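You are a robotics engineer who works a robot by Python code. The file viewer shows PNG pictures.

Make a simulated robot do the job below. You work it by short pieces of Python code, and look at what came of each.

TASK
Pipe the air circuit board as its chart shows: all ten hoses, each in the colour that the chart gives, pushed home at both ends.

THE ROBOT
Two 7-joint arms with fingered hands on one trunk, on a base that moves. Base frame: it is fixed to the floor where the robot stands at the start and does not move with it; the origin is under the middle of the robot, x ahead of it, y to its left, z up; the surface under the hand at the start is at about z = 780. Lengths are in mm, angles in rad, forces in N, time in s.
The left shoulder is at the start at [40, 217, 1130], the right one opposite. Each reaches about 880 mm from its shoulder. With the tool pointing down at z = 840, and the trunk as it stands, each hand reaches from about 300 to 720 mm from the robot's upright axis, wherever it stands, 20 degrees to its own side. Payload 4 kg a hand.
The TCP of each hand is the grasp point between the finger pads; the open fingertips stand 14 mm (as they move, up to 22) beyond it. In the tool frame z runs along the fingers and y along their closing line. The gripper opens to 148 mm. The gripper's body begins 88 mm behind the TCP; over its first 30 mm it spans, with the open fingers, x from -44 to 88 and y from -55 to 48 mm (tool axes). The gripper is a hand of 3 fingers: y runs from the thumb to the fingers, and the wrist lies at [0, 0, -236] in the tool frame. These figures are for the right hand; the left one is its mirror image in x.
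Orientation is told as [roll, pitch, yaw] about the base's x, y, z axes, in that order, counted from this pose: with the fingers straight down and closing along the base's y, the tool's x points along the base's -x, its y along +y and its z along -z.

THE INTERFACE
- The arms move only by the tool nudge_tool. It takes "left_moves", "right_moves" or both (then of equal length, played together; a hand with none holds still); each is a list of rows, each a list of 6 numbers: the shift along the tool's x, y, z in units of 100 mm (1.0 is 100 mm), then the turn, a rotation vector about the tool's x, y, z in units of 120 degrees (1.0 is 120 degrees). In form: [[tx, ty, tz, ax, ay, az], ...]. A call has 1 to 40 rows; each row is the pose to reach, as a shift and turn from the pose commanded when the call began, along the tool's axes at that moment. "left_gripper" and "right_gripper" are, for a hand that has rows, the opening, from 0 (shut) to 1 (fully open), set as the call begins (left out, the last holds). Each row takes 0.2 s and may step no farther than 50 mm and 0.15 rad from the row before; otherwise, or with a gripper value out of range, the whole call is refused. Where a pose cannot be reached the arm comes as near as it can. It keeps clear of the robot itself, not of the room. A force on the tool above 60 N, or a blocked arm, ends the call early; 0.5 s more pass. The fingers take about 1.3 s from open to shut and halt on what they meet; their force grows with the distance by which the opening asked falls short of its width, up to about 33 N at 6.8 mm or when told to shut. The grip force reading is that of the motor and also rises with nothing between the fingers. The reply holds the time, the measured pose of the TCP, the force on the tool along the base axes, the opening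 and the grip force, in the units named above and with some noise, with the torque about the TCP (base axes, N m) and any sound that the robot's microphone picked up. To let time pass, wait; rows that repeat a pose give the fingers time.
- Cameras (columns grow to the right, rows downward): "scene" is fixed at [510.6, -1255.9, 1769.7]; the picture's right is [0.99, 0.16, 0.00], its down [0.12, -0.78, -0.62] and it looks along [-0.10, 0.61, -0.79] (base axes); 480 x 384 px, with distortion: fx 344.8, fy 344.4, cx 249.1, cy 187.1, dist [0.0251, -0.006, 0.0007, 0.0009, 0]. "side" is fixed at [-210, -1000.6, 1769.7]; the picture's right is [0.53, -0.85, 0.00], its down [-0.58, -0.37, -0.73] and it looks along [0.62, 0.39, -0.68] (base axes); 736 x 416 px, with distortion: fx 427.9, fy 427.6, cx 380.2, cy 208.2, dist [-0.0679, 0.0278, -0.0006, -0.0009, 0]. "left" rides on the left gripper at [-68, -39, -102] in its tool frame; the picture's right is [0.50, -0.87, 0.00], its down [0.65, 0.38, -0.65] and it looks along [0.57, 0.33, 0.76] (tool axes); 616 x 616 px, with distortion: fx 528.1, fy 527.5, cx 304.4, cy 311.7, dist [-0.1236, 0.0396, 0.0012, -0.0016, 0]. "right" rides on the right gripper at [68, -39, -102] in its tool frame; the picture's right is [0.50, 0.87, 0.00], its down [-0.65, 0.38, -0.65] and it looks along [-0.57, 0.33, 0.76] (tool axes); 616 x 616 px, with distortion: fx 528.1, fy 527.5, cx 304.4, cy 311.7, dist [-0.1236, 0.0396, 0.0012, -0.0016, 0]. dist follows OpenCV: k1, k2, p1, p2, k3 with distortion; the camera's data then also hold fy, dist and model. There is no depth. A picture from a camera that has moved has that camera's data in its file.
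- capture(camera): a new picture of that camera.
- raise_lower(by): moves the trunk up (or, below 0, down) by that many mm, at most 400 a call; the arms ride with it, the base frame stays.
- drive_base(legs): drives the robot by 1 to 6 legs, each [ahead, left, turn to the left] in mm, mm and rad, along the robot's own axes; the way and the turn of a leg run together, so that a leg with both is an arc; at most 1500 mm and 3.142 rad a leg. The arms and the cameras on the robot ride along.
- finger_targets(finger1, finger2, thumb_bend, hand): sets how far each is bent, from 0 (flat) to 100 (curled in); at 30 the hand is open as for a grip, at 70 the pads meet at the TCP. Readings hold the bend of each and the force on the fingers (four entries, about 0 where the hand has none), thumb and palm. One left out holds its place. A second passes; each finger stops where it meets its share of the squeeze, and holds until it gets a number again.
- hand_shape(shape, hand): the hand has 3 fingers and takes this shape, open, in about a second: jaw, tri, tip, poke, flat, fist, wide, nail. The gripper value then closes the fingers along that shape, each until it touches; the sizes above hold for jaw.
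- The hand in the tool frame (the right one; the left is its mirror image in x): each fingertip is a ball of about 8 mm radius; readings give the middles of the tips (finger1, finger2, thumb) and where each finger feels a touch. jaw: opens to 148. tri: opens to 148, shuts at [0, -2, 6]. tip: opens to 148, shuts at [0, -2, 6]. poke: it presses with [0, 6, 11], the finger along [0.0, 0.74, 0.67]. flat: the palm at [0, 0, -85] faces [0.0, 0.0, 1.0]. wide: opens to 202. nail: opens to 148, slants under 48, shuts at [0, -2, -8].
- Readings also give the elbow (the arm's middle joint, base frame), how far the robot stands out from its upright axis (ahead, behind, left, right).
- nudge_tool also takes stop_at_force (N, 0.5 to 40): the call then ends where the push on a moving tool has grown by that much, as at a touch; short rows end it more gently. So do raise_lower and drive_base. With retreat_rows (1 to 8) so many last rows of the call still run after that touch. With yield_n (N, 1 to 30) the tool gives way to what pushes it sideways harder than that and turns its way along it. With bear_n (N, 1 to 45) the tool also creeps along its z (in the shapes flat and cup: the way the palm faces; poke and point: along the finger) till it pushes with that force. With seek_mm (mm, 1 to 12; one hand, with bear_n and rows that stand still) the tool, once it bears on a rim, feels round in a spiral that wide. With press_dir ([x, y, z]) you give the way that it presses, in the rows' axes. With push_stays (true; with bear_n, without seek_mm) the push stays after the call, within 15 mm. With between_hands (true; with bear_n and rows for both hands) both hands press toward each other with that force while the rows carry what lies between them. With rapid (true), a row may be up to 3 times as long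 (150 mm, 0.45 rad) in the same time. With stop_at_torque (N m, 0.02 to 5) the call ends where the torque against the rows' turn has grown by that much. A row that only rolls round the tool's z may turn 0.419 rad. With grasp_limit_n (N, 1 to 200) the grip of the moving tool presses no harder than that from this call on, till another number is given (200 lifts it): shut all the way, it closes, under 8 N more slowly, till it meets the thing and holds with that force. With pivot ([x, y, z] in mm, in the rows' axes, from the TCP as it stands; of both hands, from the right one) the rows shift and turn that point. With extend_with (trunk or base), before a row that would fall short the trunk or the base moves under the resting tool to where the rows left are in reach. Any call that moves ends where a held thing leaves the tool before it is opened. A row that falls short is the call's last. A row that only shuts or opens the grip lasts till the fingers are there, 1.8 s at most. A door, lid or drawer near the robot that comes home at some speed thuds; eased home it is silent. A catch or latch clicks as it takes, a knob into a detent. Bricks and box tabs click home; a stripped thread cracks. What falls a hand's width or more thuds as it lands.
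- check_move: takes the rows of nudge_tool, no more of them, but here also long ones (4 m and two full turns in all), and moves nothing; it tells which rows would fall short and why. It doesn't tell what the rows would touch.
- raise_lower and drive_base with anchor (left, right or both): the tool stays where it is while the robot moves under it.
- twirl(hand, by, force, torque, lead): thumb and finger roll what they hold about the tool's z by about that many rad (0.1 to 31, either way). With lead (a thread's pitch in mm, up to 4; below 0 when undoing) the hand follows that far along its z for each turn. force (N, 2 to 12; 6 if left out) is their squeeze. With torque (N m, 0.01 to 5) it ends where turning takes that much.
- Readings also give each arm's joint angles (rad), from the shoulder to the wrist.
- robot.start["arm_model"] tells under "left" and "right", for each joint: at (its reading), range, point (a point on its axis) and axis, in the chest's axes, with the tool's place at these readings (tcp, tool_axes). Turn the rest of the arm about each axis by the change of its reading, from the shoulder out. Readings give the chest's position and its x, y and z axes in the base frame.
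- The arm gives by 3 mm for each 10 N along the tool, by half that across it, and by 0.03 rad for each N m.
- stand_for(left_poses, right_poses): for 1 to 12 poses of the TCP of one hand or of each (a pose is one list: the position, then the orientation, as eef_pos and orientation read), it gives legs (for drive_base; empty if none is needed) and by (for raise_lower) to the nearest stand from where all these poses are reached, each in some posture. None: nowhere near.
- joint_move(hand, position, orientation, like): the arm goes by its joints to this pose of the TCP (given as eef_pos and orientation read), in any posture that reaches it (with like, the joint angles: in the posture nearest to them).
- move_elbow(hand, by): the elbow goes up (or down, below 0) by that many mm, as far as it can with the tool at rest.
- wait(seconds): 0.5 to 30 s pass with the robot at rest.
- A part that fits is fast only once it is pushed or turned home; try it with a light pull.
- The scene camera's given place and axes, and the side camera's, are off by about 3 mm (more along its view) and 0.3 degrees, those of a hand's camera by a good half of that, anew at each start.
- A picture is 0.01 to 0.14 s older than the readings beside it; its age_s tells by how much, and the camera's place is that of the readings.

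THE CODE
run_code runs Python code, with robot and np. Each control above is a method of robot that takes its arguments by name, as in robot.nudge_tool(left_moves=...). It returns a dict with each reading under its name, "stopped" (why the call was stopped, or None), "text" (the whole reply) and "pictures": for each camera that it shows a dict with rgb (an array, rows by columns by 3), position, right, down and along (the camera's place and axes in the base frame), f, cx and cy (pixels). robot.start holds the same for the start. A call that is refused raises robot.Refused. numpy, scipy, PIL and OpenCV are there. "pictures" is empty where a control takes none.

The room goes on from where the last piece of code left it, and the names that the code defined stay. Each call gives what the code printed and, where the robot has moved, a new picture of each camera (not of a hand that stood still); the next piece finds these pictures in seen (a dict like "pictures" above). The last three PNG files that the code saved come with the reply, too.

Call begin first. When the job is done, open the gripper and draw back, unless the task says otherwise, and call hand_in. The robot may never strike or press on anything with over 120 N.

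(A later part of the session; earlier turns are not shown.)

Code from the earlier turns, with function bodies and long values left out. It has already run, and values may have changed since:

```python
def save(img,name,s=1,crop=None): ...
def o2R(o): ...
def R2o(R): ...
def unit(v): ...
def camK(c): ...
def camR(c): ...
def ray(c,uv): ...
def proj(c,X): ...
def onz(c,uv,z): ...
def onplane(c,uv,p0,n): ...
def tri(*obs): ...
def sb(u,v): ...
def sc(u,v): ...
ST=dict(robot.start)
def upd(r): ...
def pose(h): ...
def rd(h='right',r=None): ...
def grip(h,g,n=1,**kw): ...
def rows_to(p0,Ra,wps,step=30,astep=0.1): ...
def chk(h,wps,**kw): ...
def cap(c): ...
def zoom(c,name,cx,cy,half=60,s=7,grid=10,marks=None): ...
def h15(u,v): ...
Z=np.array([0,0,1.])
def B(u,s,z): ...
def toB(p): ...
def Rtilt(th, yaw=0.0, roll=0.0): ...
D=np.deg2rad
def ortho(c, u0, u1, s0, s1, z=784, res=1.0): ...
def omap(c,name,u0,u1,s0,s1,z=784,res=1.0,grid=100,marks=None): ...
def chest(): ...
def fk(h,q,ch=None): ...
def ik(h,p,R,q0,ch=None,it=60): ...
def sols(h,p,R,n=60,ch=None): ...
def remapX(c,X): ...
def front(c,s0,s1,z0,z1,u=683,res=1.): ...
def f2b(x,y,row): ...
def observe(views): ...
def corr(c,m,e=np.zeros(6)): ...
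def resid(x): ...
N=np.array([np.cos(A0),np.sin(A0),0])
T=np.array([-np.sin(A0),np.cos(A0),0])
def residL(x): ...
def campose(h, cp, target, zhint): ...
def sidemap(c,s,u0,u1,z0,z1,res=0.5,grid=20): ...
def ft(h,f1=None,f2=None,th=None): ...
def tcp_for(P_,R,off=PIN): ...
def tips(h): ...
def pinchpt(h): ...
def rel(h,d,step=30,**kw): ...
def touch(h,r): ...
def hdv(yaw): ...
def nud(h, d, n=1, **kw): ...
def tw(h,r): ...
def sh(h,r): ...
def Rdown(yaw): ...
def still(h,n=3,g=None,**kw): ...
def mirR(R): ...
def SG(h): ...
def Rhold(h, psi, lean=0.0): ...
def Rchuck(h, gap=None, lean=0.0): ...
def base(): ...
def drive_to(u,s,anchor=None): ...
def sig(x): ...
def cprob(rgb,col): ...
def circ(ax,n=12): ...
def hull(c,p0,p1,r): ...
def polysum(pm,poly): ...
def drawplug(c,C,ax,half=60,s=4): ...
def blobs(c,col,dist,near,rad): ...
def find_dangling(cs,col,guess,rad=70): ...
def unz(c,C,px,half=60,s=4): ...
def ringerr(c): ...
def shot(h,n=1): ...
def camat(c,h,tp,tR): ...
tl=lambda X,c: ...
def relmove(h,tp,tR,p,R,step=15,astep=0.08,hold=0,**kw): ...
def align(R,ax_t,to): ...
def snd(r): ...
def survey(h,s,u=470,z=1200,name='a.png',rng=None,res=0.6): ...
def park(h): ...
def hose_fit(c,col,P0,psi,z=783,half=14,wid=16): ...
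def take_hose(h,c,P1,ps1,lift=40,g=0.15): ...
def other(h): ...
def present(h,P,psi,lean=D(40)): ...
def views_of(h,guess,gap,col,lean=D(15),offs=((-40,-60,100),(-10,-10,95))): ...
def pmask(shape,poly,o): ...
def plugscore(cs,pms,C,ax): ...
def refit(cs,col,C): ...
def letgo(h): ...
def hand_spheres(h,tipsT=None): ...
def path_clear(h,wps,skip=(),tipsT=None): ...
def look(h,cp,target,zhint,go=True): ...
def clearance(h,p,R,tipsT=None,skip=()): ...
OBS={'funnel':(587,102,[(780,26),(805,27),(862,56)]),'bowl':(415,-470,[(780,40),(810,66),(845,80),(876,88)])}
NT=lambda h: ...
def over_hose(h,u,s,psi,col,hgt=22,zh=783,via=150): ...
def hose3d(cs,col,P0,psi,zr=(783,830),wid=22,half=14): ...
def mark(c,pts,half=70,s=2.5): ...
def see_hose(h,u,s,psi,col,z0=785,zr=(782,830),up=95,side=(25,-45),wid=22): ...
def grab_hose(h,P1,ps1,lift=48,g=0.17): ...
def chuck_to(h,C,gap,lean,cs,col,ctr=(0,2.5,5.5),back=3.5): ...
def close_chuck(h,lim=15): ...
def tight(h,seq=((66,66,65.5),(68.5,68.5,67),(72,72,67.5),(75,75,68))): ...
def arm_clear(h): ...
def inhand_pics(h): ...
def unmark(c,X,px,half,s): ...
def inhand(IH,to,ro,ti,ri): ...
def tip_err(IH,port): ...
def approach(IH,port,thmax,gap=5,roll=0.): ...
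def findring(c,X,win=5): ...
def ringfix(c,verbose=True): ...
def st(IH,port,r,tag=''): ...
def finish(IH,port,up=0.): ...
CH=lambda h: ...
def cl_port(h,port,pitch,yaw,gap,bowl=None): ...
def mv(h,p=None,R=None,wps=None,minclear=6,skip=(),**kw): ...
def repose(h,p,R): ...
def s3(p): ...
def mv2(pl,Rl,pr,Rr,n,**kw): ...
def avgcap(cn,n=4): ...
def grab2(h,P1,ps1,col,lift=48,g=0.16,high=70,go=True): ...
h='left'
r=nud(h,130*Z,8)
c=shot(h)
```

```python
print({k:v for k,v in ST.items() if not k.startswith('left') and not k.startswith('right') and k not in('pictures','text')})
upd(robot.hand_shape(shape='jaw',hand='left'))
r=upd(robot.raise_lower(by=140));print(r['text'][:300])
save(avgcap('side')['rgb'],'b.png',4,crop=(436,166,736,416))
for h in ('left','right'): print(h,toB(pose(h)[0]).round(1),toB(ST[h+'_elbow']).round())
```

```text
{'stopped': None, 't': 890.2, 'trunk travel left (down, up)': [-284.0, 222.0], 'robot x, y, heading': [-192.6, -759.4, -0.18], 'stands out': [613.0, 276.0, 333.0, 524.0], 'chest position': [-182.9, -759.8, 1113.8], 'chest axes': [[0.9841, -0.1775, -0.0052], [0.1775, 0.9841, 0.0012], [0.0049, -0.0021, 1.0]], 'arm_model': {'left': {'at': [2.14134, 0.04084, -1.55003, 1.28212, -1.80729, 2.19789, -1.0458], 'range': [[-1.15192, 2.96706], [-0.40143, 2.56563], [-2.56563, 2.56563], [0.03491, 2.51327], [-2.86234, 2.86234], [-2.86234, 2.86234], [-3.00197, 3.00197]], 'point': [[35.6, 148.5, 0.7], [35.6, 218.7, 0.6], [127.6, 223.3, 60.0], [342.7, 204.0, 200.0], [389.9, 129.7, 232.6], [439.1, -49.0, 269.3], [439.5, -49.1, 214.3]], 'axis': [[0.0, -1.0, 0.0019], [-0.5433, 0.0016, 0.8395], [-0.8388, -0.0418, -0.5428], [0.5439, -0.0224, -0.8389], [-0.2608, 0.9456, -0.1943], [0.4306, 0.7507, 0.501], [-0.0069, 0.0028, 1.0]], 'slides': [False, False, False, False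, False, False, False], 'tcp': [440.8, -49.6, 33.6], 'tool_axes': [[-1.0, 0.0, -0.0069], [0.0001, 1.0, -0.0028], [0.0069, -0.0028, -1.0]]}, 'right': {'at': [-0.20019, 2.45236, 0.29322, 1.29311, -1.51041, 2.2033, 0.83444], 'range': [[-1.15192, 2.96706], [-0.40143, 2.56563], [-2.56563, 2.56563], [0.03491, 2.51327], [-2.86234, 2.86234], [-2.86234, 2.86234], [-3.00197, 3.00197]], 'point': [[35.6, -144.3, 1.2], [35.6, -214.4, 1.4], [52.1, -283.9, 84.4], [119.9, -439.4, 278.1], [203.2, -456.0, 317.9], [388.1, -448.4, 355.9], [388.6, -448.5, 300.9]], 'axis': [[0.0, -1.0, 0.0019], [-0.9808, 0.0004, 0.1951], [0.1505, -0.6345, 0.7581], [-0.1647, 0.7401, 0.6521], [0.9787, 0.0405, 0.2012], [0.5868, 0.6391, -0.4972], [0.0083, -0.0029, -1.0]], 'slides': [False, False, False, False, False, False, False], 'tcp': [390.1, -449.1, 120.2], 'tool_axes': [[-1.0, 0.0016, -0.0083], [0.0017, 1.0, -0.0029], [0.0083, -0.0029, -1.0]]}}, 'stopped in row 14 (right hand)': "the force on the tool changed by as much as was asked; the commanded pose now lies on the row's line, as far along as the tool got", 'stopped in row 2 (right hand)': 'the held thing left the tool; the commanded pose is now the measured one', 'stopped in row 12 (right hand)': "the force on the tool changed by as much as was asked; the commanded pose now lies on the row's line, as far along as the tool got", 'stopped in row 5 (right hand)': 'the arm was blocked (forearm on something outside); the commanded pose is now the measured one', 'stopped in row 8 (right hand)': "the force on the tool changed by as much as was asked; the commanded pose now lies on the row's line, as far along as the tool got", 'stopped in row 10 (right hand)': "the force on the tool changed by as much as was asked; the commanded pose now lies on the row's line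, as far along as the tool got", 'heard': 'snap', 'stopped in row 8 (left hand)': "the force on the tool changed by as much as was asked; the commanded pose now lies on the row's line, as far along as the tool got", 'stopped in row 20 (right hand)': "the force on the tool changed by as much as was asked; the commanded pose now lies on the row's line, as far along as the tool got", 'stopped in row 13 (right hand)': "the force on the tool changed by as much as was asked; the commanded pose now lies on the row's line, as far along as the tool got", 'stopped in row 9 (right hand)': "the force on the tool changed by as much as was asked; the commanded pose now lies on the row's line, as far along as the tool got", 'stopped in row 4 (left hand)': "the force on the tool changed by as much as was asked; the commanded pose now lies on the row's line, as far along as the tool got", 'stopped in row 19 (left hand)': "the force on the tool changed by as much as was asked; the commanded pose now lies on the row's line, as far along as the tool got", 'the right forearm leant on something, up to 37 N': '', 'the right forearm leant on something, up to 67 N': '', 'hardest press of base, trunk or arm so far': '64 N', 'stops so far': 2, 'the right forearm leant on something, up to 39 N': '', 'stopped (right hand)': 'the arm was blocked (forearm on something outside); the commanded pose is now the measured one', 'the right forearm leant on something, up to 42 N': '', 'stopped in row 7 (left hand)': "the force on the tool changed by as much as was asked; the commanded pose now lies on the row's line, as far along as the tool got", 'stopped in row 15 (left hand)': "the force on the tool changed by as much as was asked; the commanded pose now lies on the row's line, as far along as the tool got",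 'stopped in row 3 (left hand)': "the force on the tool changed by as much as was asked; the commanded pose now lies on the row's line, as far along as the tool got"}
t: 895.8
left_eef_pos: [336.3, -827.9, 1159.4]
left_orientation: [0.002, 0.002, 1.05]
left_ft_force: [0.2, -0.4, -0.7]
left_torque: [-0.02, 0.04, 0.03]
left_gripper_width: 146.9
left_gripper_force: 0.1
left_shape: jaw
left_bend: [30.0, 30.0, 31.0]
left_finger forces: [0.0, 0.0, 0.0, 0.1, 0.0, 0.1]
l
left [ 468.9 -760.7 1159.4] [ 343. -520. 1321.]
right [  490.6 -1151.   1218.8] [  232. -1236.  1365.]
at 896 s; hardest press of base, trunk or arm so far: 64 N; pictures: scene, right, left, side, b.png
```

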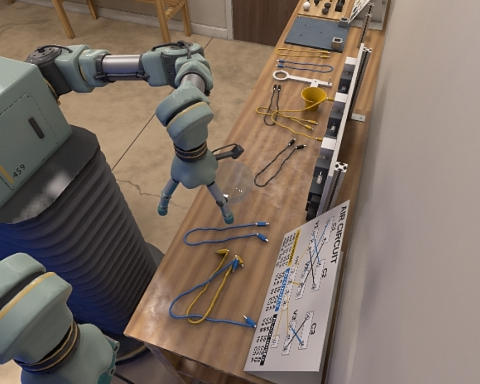

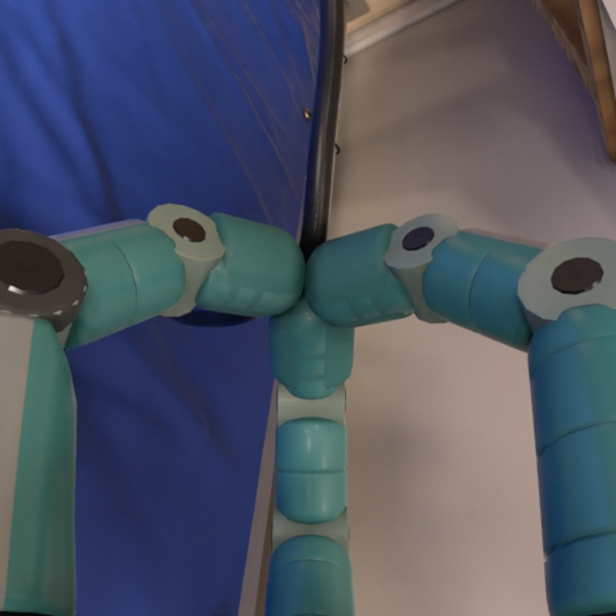

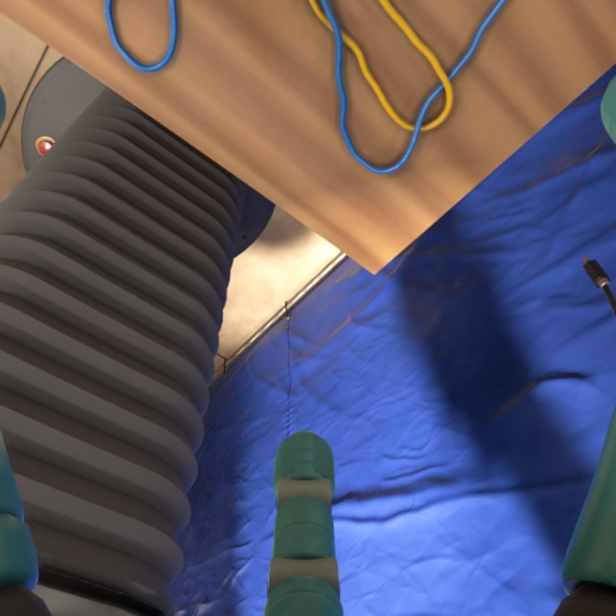

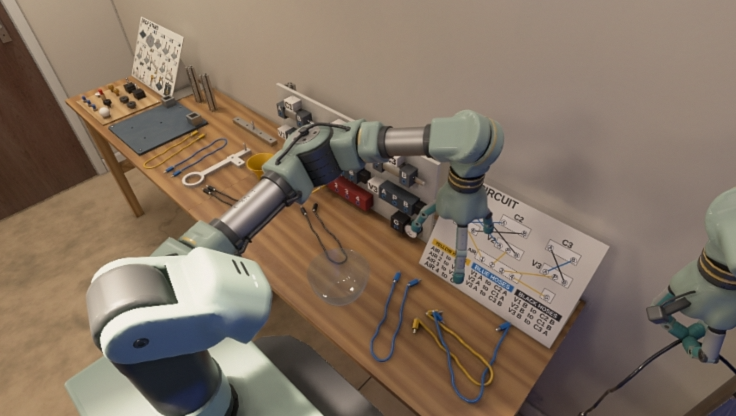

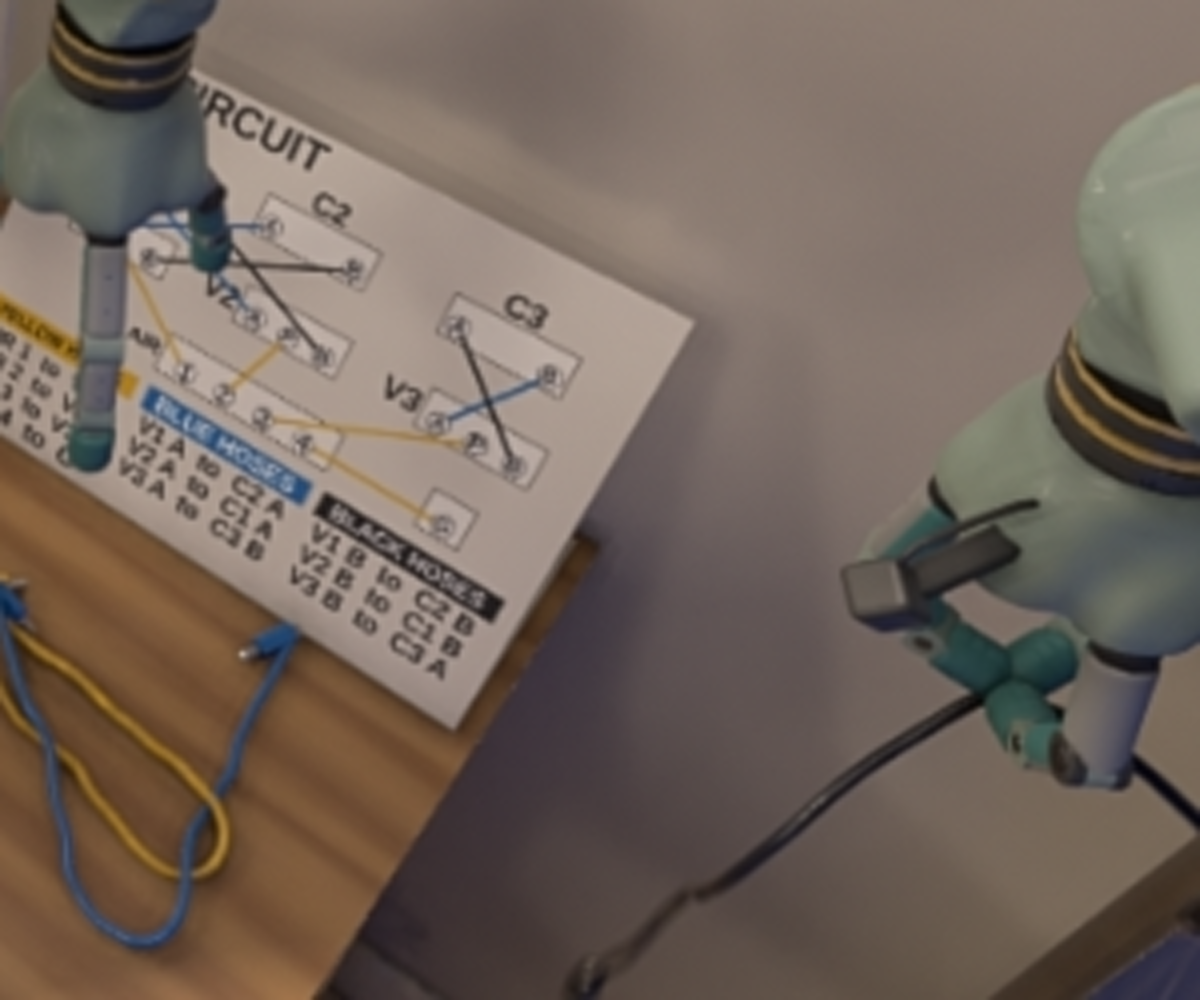

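```python
drive_to(-64,-480)
for h in ('left','right'): print(h,toB(pose(h)[0]).round(1),toB(ST[h+'_elbow']).round())
csd=avgcap('side');csc=avgcap('scene')
save(csd['rgb'],'b.png',4,crop=(380,130,680,416))
save(csc['rgb'],'c.png',5,crop=(80,180,300,384))
```

```text
base (array([ -60.208, -479.11 ]), np.float64(-0.0184541972271228)) None
left [ 468.6 -465.7 1160.9] [ 341. -224. 1316.]
right [ 489.5 -855.6 1218.3] [ 231. -937. 1368.]
at 902 s; hardest press of base, trunk or arm so far: 64 N; pictures: scene, right, left, side, b.png, c.png
```

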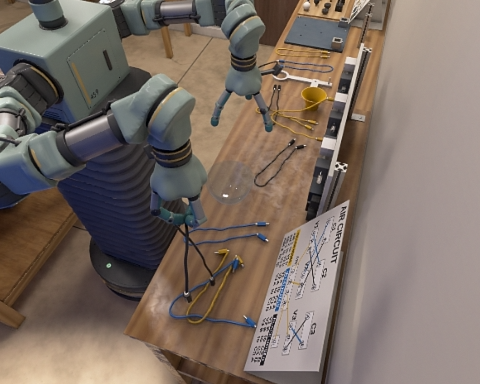

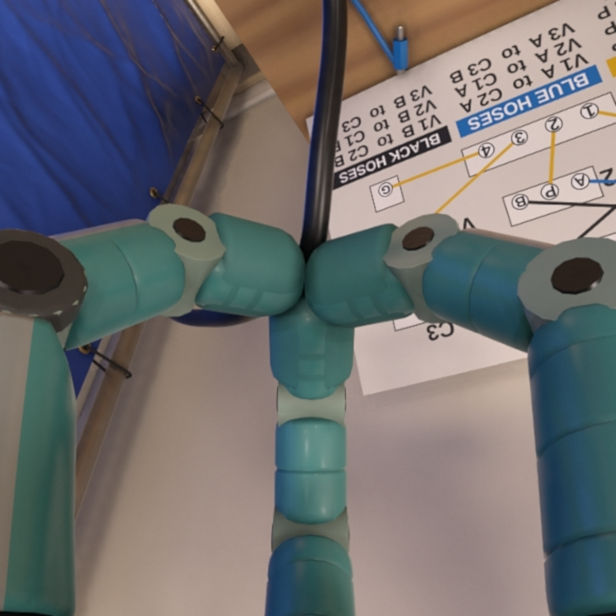

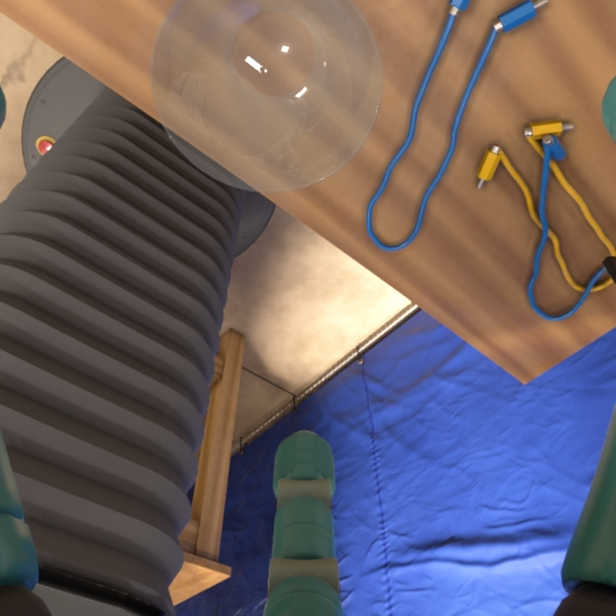

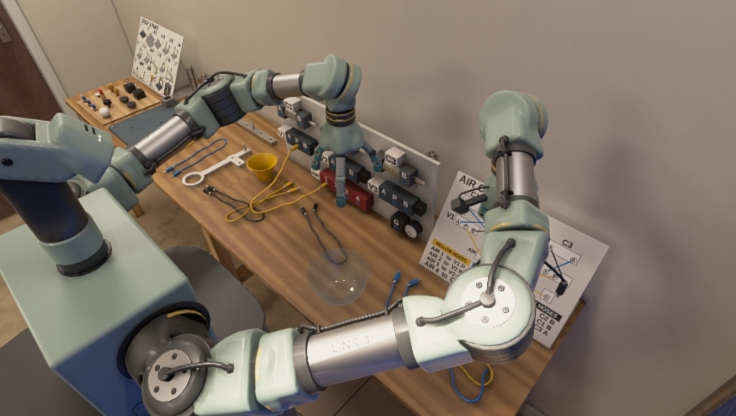

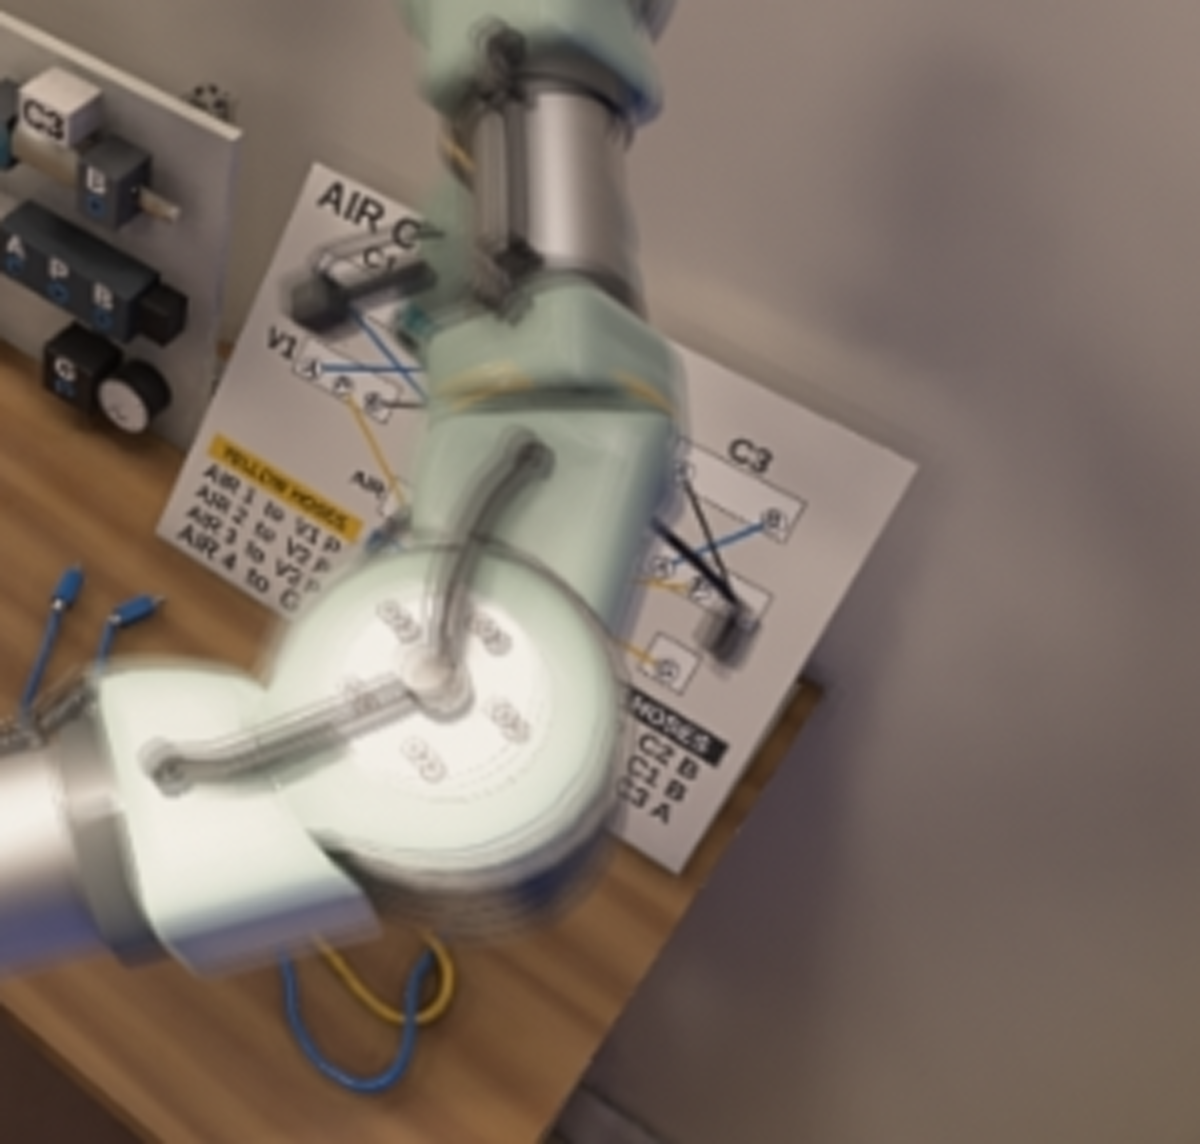

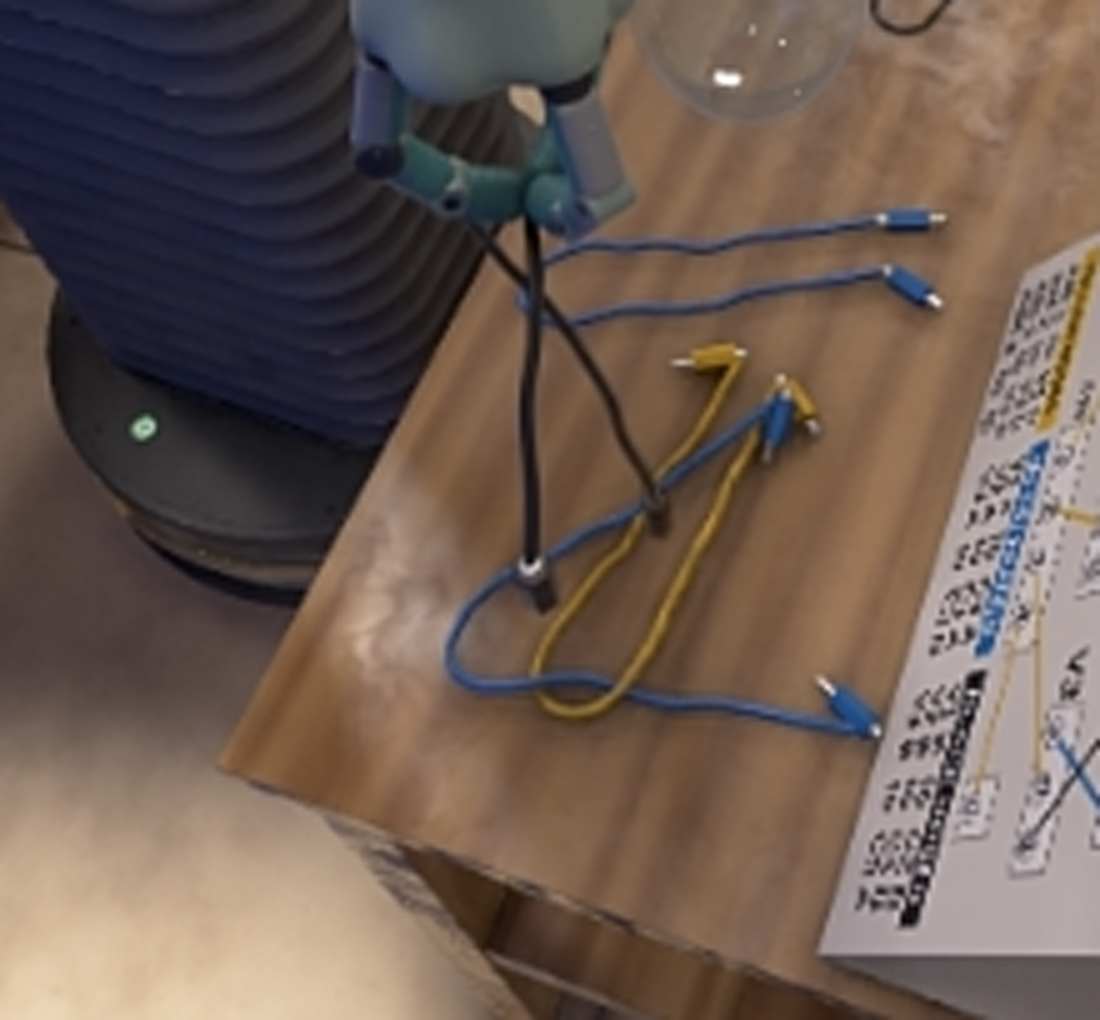

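```python
for px in [(168,56),(188,34),(70,38),(95,19),(232,39),(280,45),(0,70),(38,100),(55,100)]:
    print(px,toB(onz(csc,px,0)).round(),toB(onz(csc,px,780)).round())
print('plate',[toB(onz(csc,px,790)).round() for px in [(284,44),(298,17),(350,21),(342,52)]])
omap(csd,'a.png',280,900,150,1200,z=785,res=1.0,grid=100)
```

```text
(168, 56) [-925. 1379.    0.] [-204.  263.  780.]
(188, 34) [-915. 1797.    0.] [-198.  496.  780.]
(70, 38) [-1965.  1355.     0.] [-785.  249.  780.]
(95, 19) [-1953.  1758.     0.] [-779.  475.  780.]
(232, 39) [-469. 1848.    0.] [ 52. 525. 780.]
(280, 45) [   5. 1891.    0.] [316. 549. 780.]
(0, 70) [-2206.   703.     0.] [-920. -116.  780.]
(38, 100) [-1620.   465.     0.] [-592. -249.  780.]
(55, 100) [-1493.   509.     0.] [-521. -224.  780.]
plate [array([338., 548., 790.]), array([339., 857., 790.]), array([633., 902., 790.]), array([642., 566., 790.])]
at 902 s; hardest press of base, trunk or arm so far: 64 N; pictures: a.png
```

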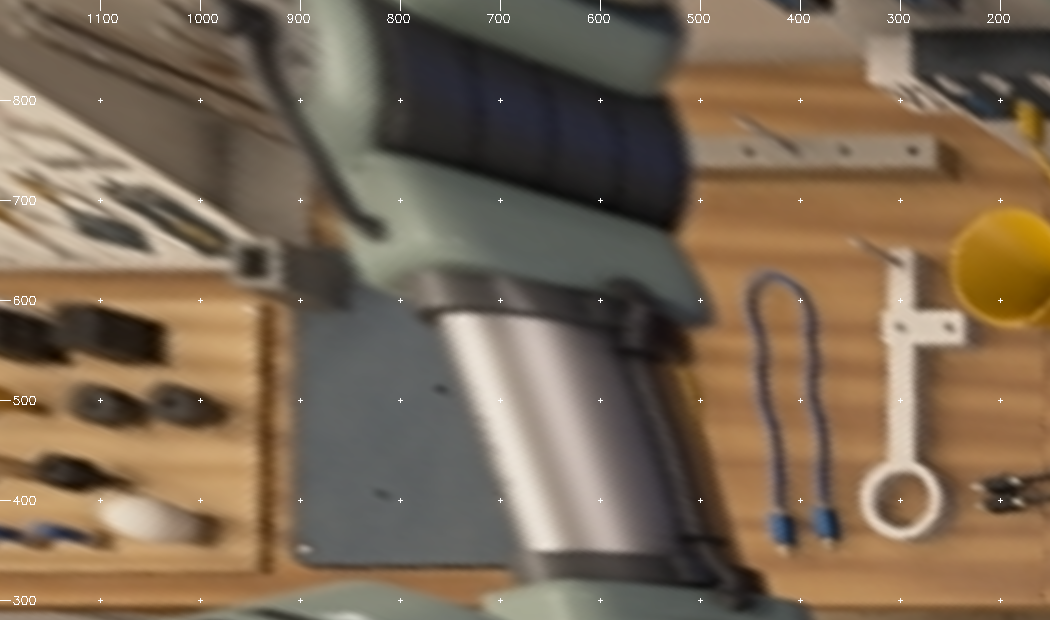

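```python
mv('left',B(440,-200,1200),Rtilt(D(35)))
mv('right',B(490,-600,1270),Rhold('right',D(-90),D(10)),step=15,astep=0.05)
upd(robot.wait(seconds=1.5))
for h in ('left','right'): print(h,toB(pose(h)[0]).round(1),toB(ST[h+'_elbow']).round())
ok=look('left',B(430,-180,1120),B(490,-600,1080),unit(N*0.6-T),go=True)
upd(robot.wait(seconds=0.5));c=shot('left');save(c['rgb'],'a.png',1.5)
```

```text
MV left stopped: None err 4.6 0.006 at [ 400.4 -266.7 1197. ]
left [ 439.5 -194.5 1196.8] [ 195.   35. 1272.]
right [ 489.5 -598.4 1269.4] [ 293. -754. 1433.]
look tcp [ 455. -306. 1110.] ('board', 174.0) every row is in reach
at 919 s; hardest press of base, trunk or arm so far: 64 N; pictures: scene, right, left, side, a.png
```

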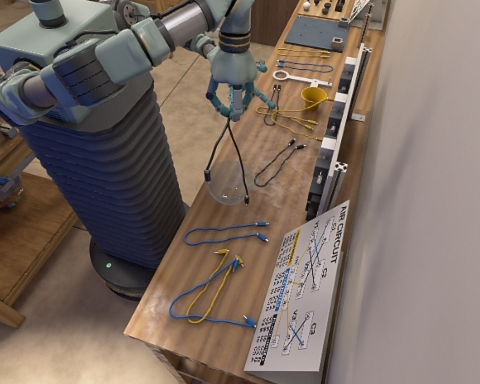

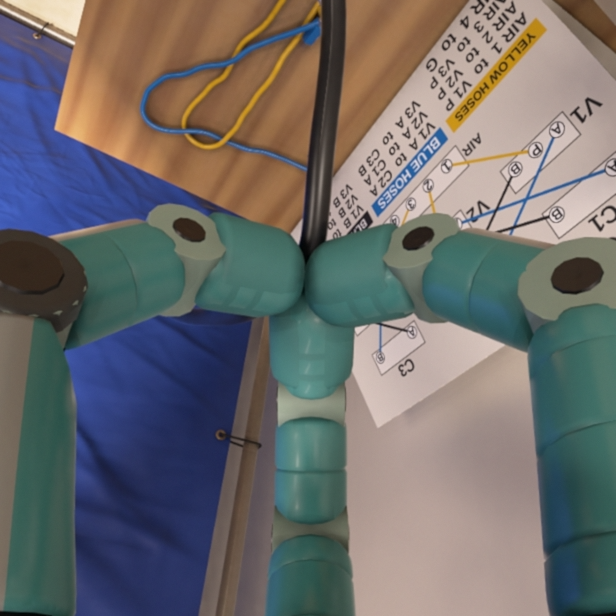

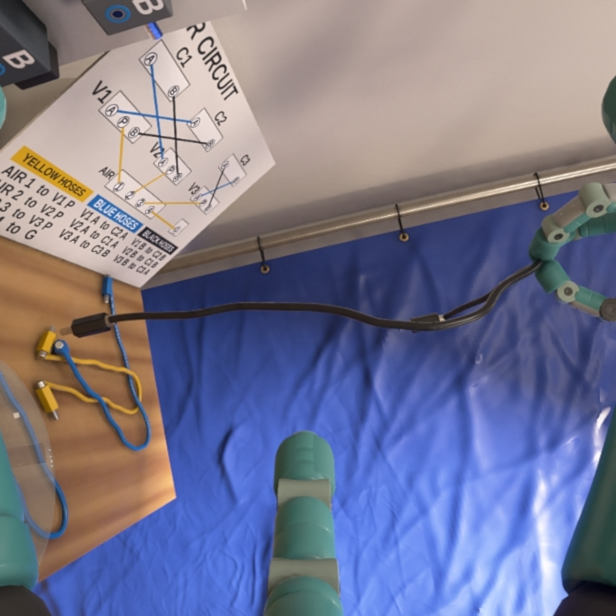

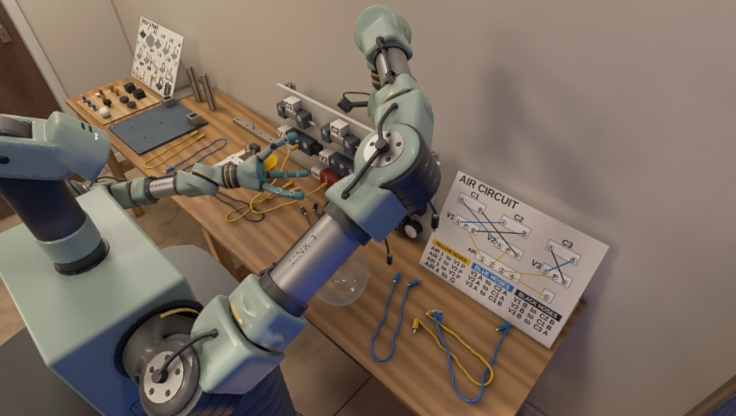

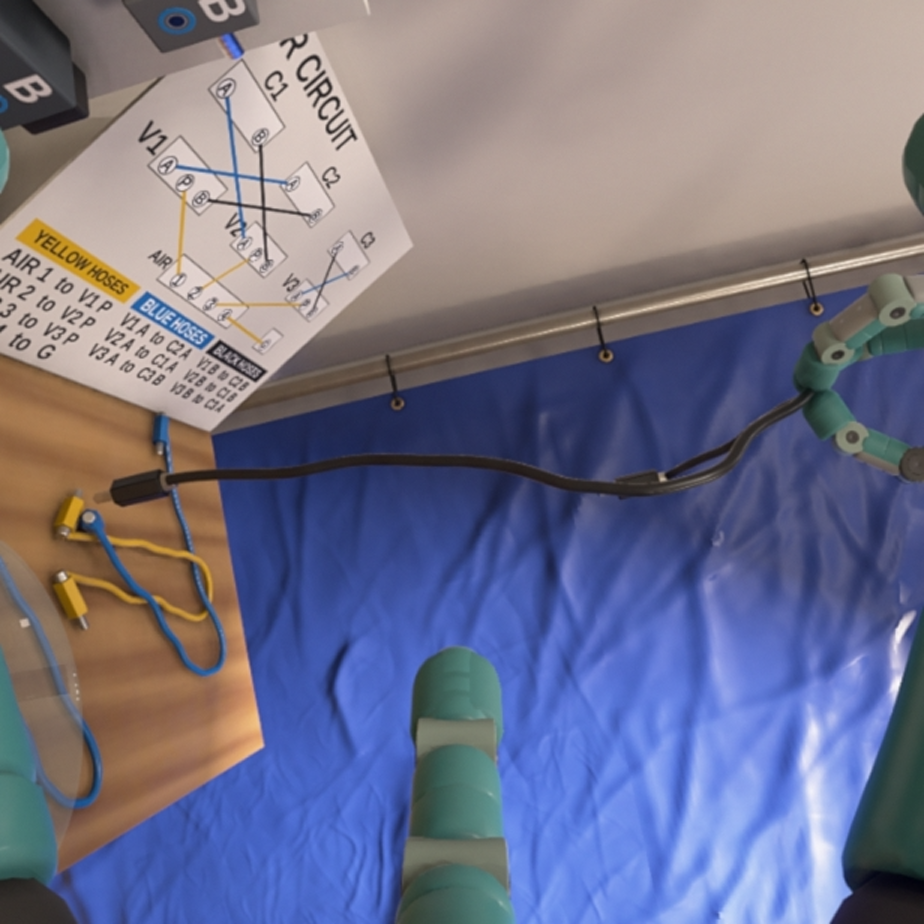

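```python
csd=cap('side');csc=cap('scene')
Pf=tri([(c,(66,330)),(csd,(390,263)),(csc,(247,203))]) if False else None
def tri2(obs):
    A=np.zeros((3,3));b=np.zeros(3)
    for c_,uv in obs:
        o,d=ray(c_,uv);d=d/np.linalg.norm(d);M=np.eye(3)-np.outer(d,d);A+=M;b+=M@o
    return np.linalg.solve(A,b)
print('far',toB(tri2([(c,(66,330)),(csd,(390,263)),(csc,(247,203))])).round(),'near',toB(tri2([(c,(425,321)),(csd,(435,221)),(csc,(207,175))])).round())
mv('left',B(440,-200,1200),Rtilt(D(35)))
drive_to(-64,200)
```

```text
far [ 510. -564.  896.] near [ 467. -713. 1184.]
base (array([-62.357, 200.233]), np.float64(-0.00945419722712279)) None
at 927 s; hardest press of base, trunk or arm so far: 64 N; pictures: scene, right, left, side
```

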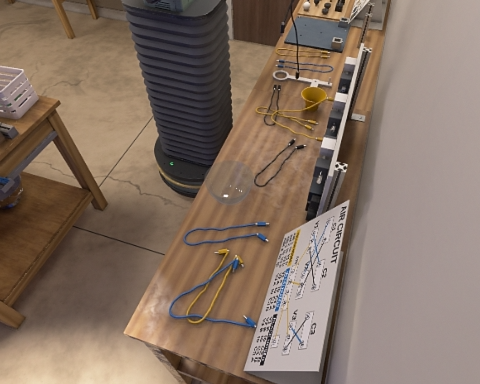

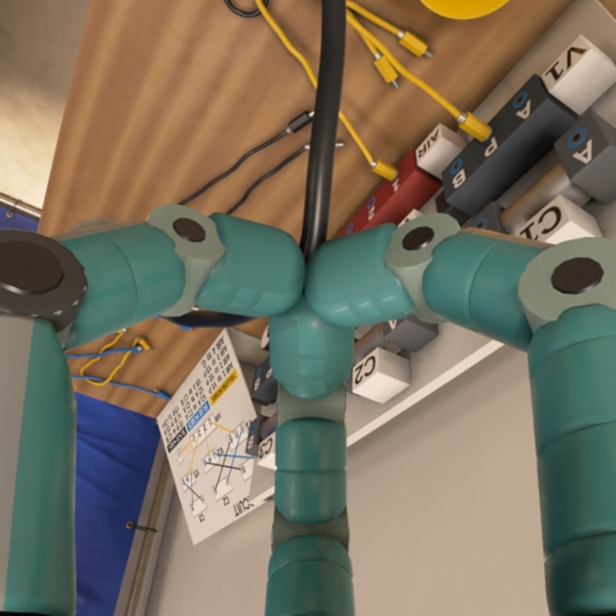

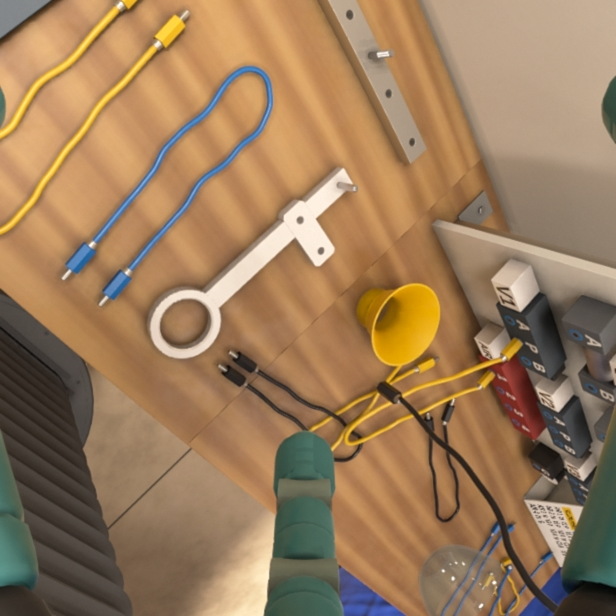

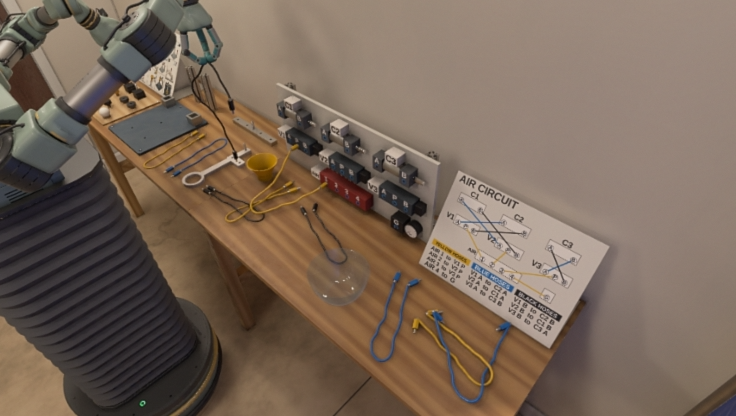

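```python
drive_to(-64,520)
c=survey('left',740,u=450,z=1330,rng=(400,1100),res=0.8)
c_a=c
print(toB(pose('left')[0]),toB(pose('right')[0]))
```

```text
base (array([-67.123, 516.925]), np.float64(-0.011454197227122792)) None
[ 461.69  735.92 1202.  ] [ 483.566  398.275 1269.1  ]
at 937 s; hardest press of base, trunk or arm so far: 64 N; pictures: scene, right, left, side, a.png
```

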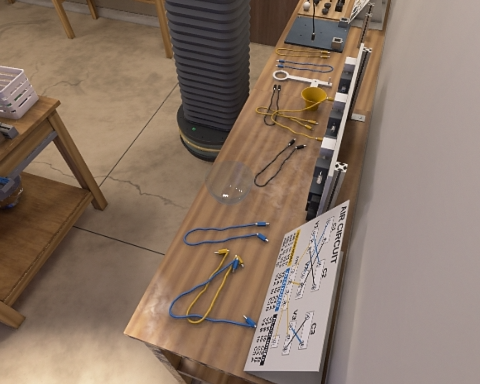

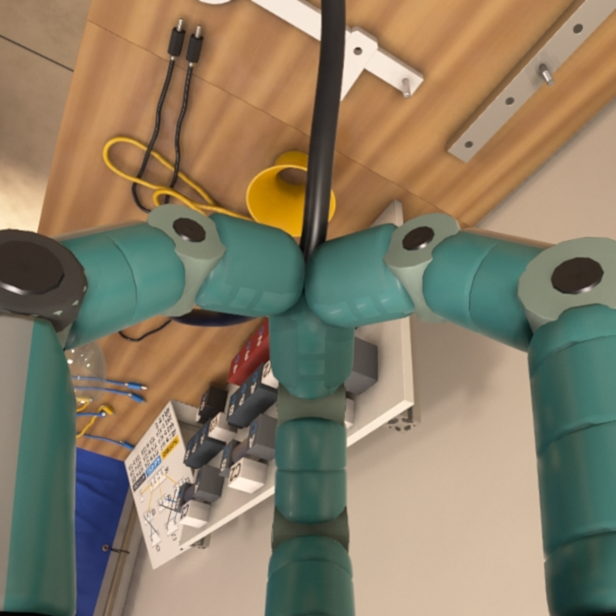

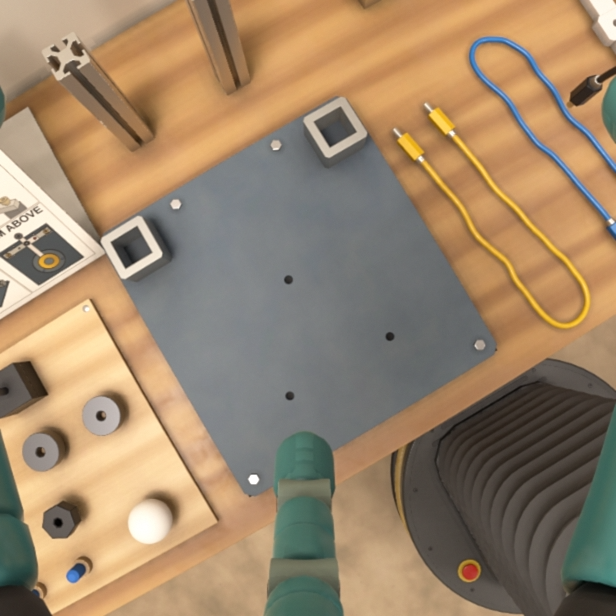

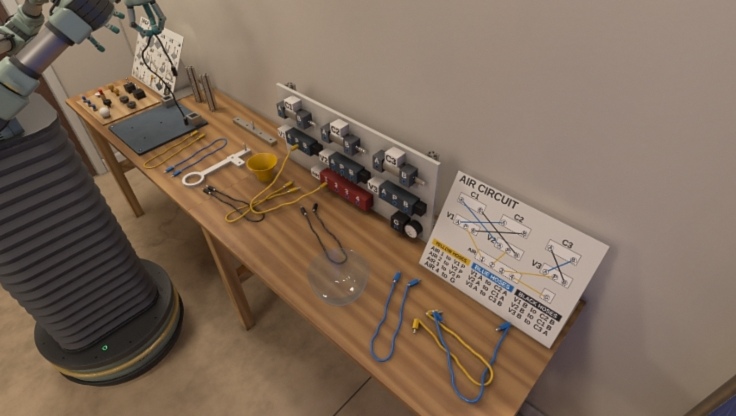

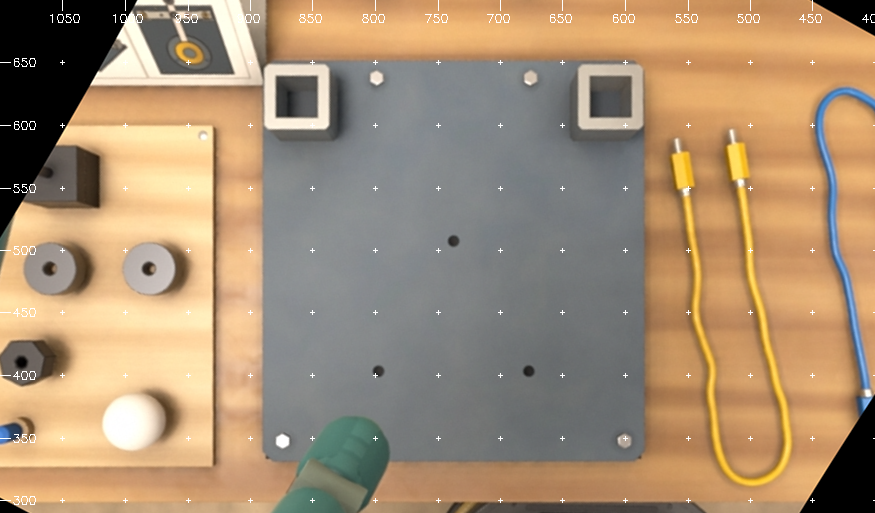

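```python
OBS['post1']=(735,690,[(780,30),(990,30)]);OBS['post2']=(735,830,[(780,30),(990,30)])
OBS['sock1']=(615,615,[(780,36),(835,36)]);OBS['sock2']=(615,858,[(780,36),(835,36)])
mv('left',B(400,850,1230),Rtilt(D(35)))
drive_to(-64,730)
ok=look('left',B(380,1080,1180),B(500,720,860),unit(N*0.8-T))
mv('right',B(495,615,1190),step=15)
upd(robot.wait(seconds=1))
save(shot('left')['rgb'],'a.png',1.5)
```

```text
base (array([-63.838, 730.829]), np.float64(-0.012454197227122793)) None
look tcp [ 416.  984. 1102.] ('table', 236.7) every row is in reach
at 954 s; hardest press of base, trunk or arm so far: 64 N; pictures: scene, right, left, side, a.png
```

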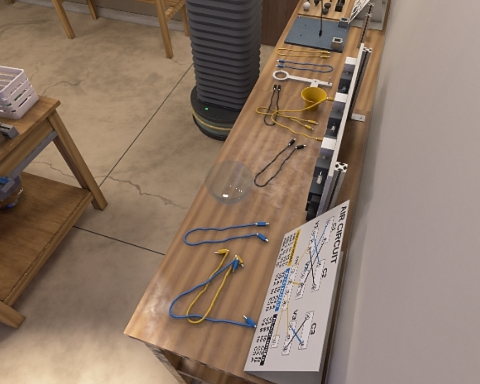

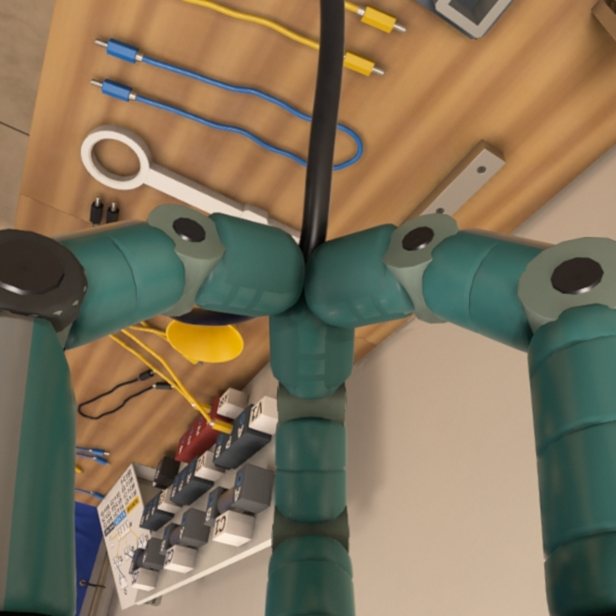

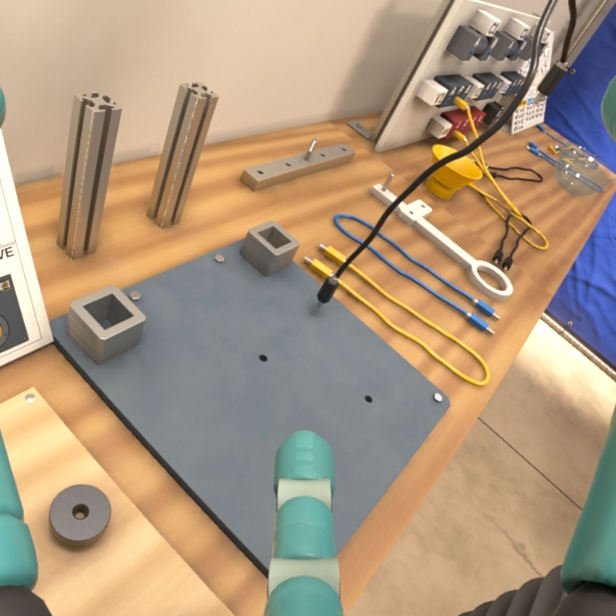

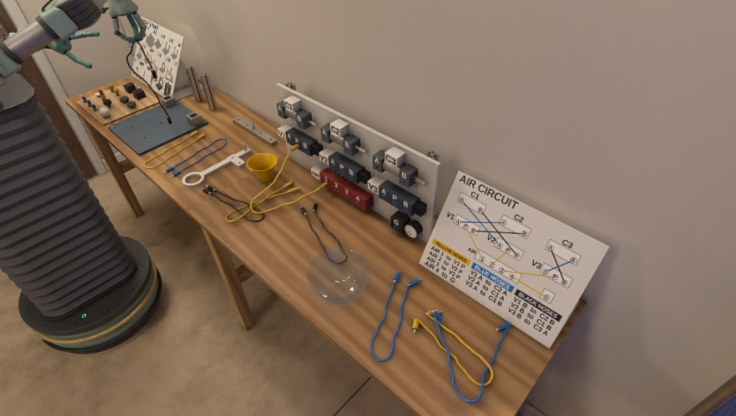

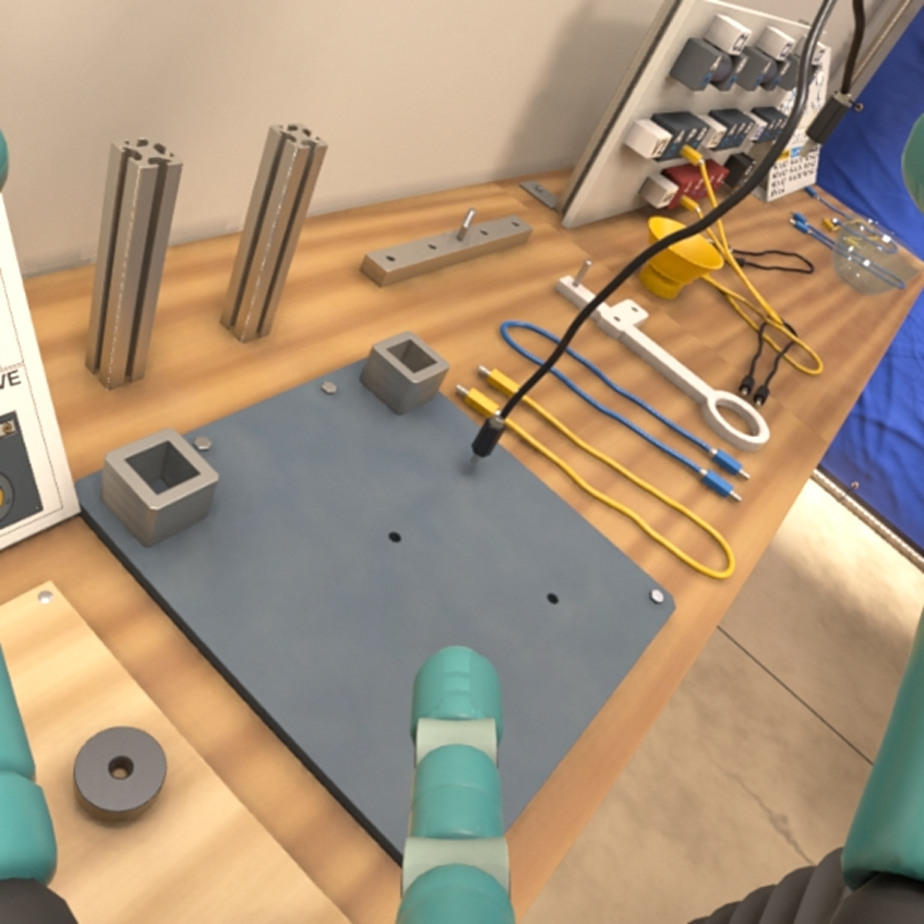

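```python
R=pose('right')[1]
mv('right',wps=[(B(495,620,1160),R),(B(495,670,1100),R),(B(495,740,990),R)],step=10)
save(shot('left')['rgb'],'a.png',1.5)
```

```text
at 962 s; hardest press of base, trunk or arm so far: 64 N; pictures: scene, right, side, a.png
```

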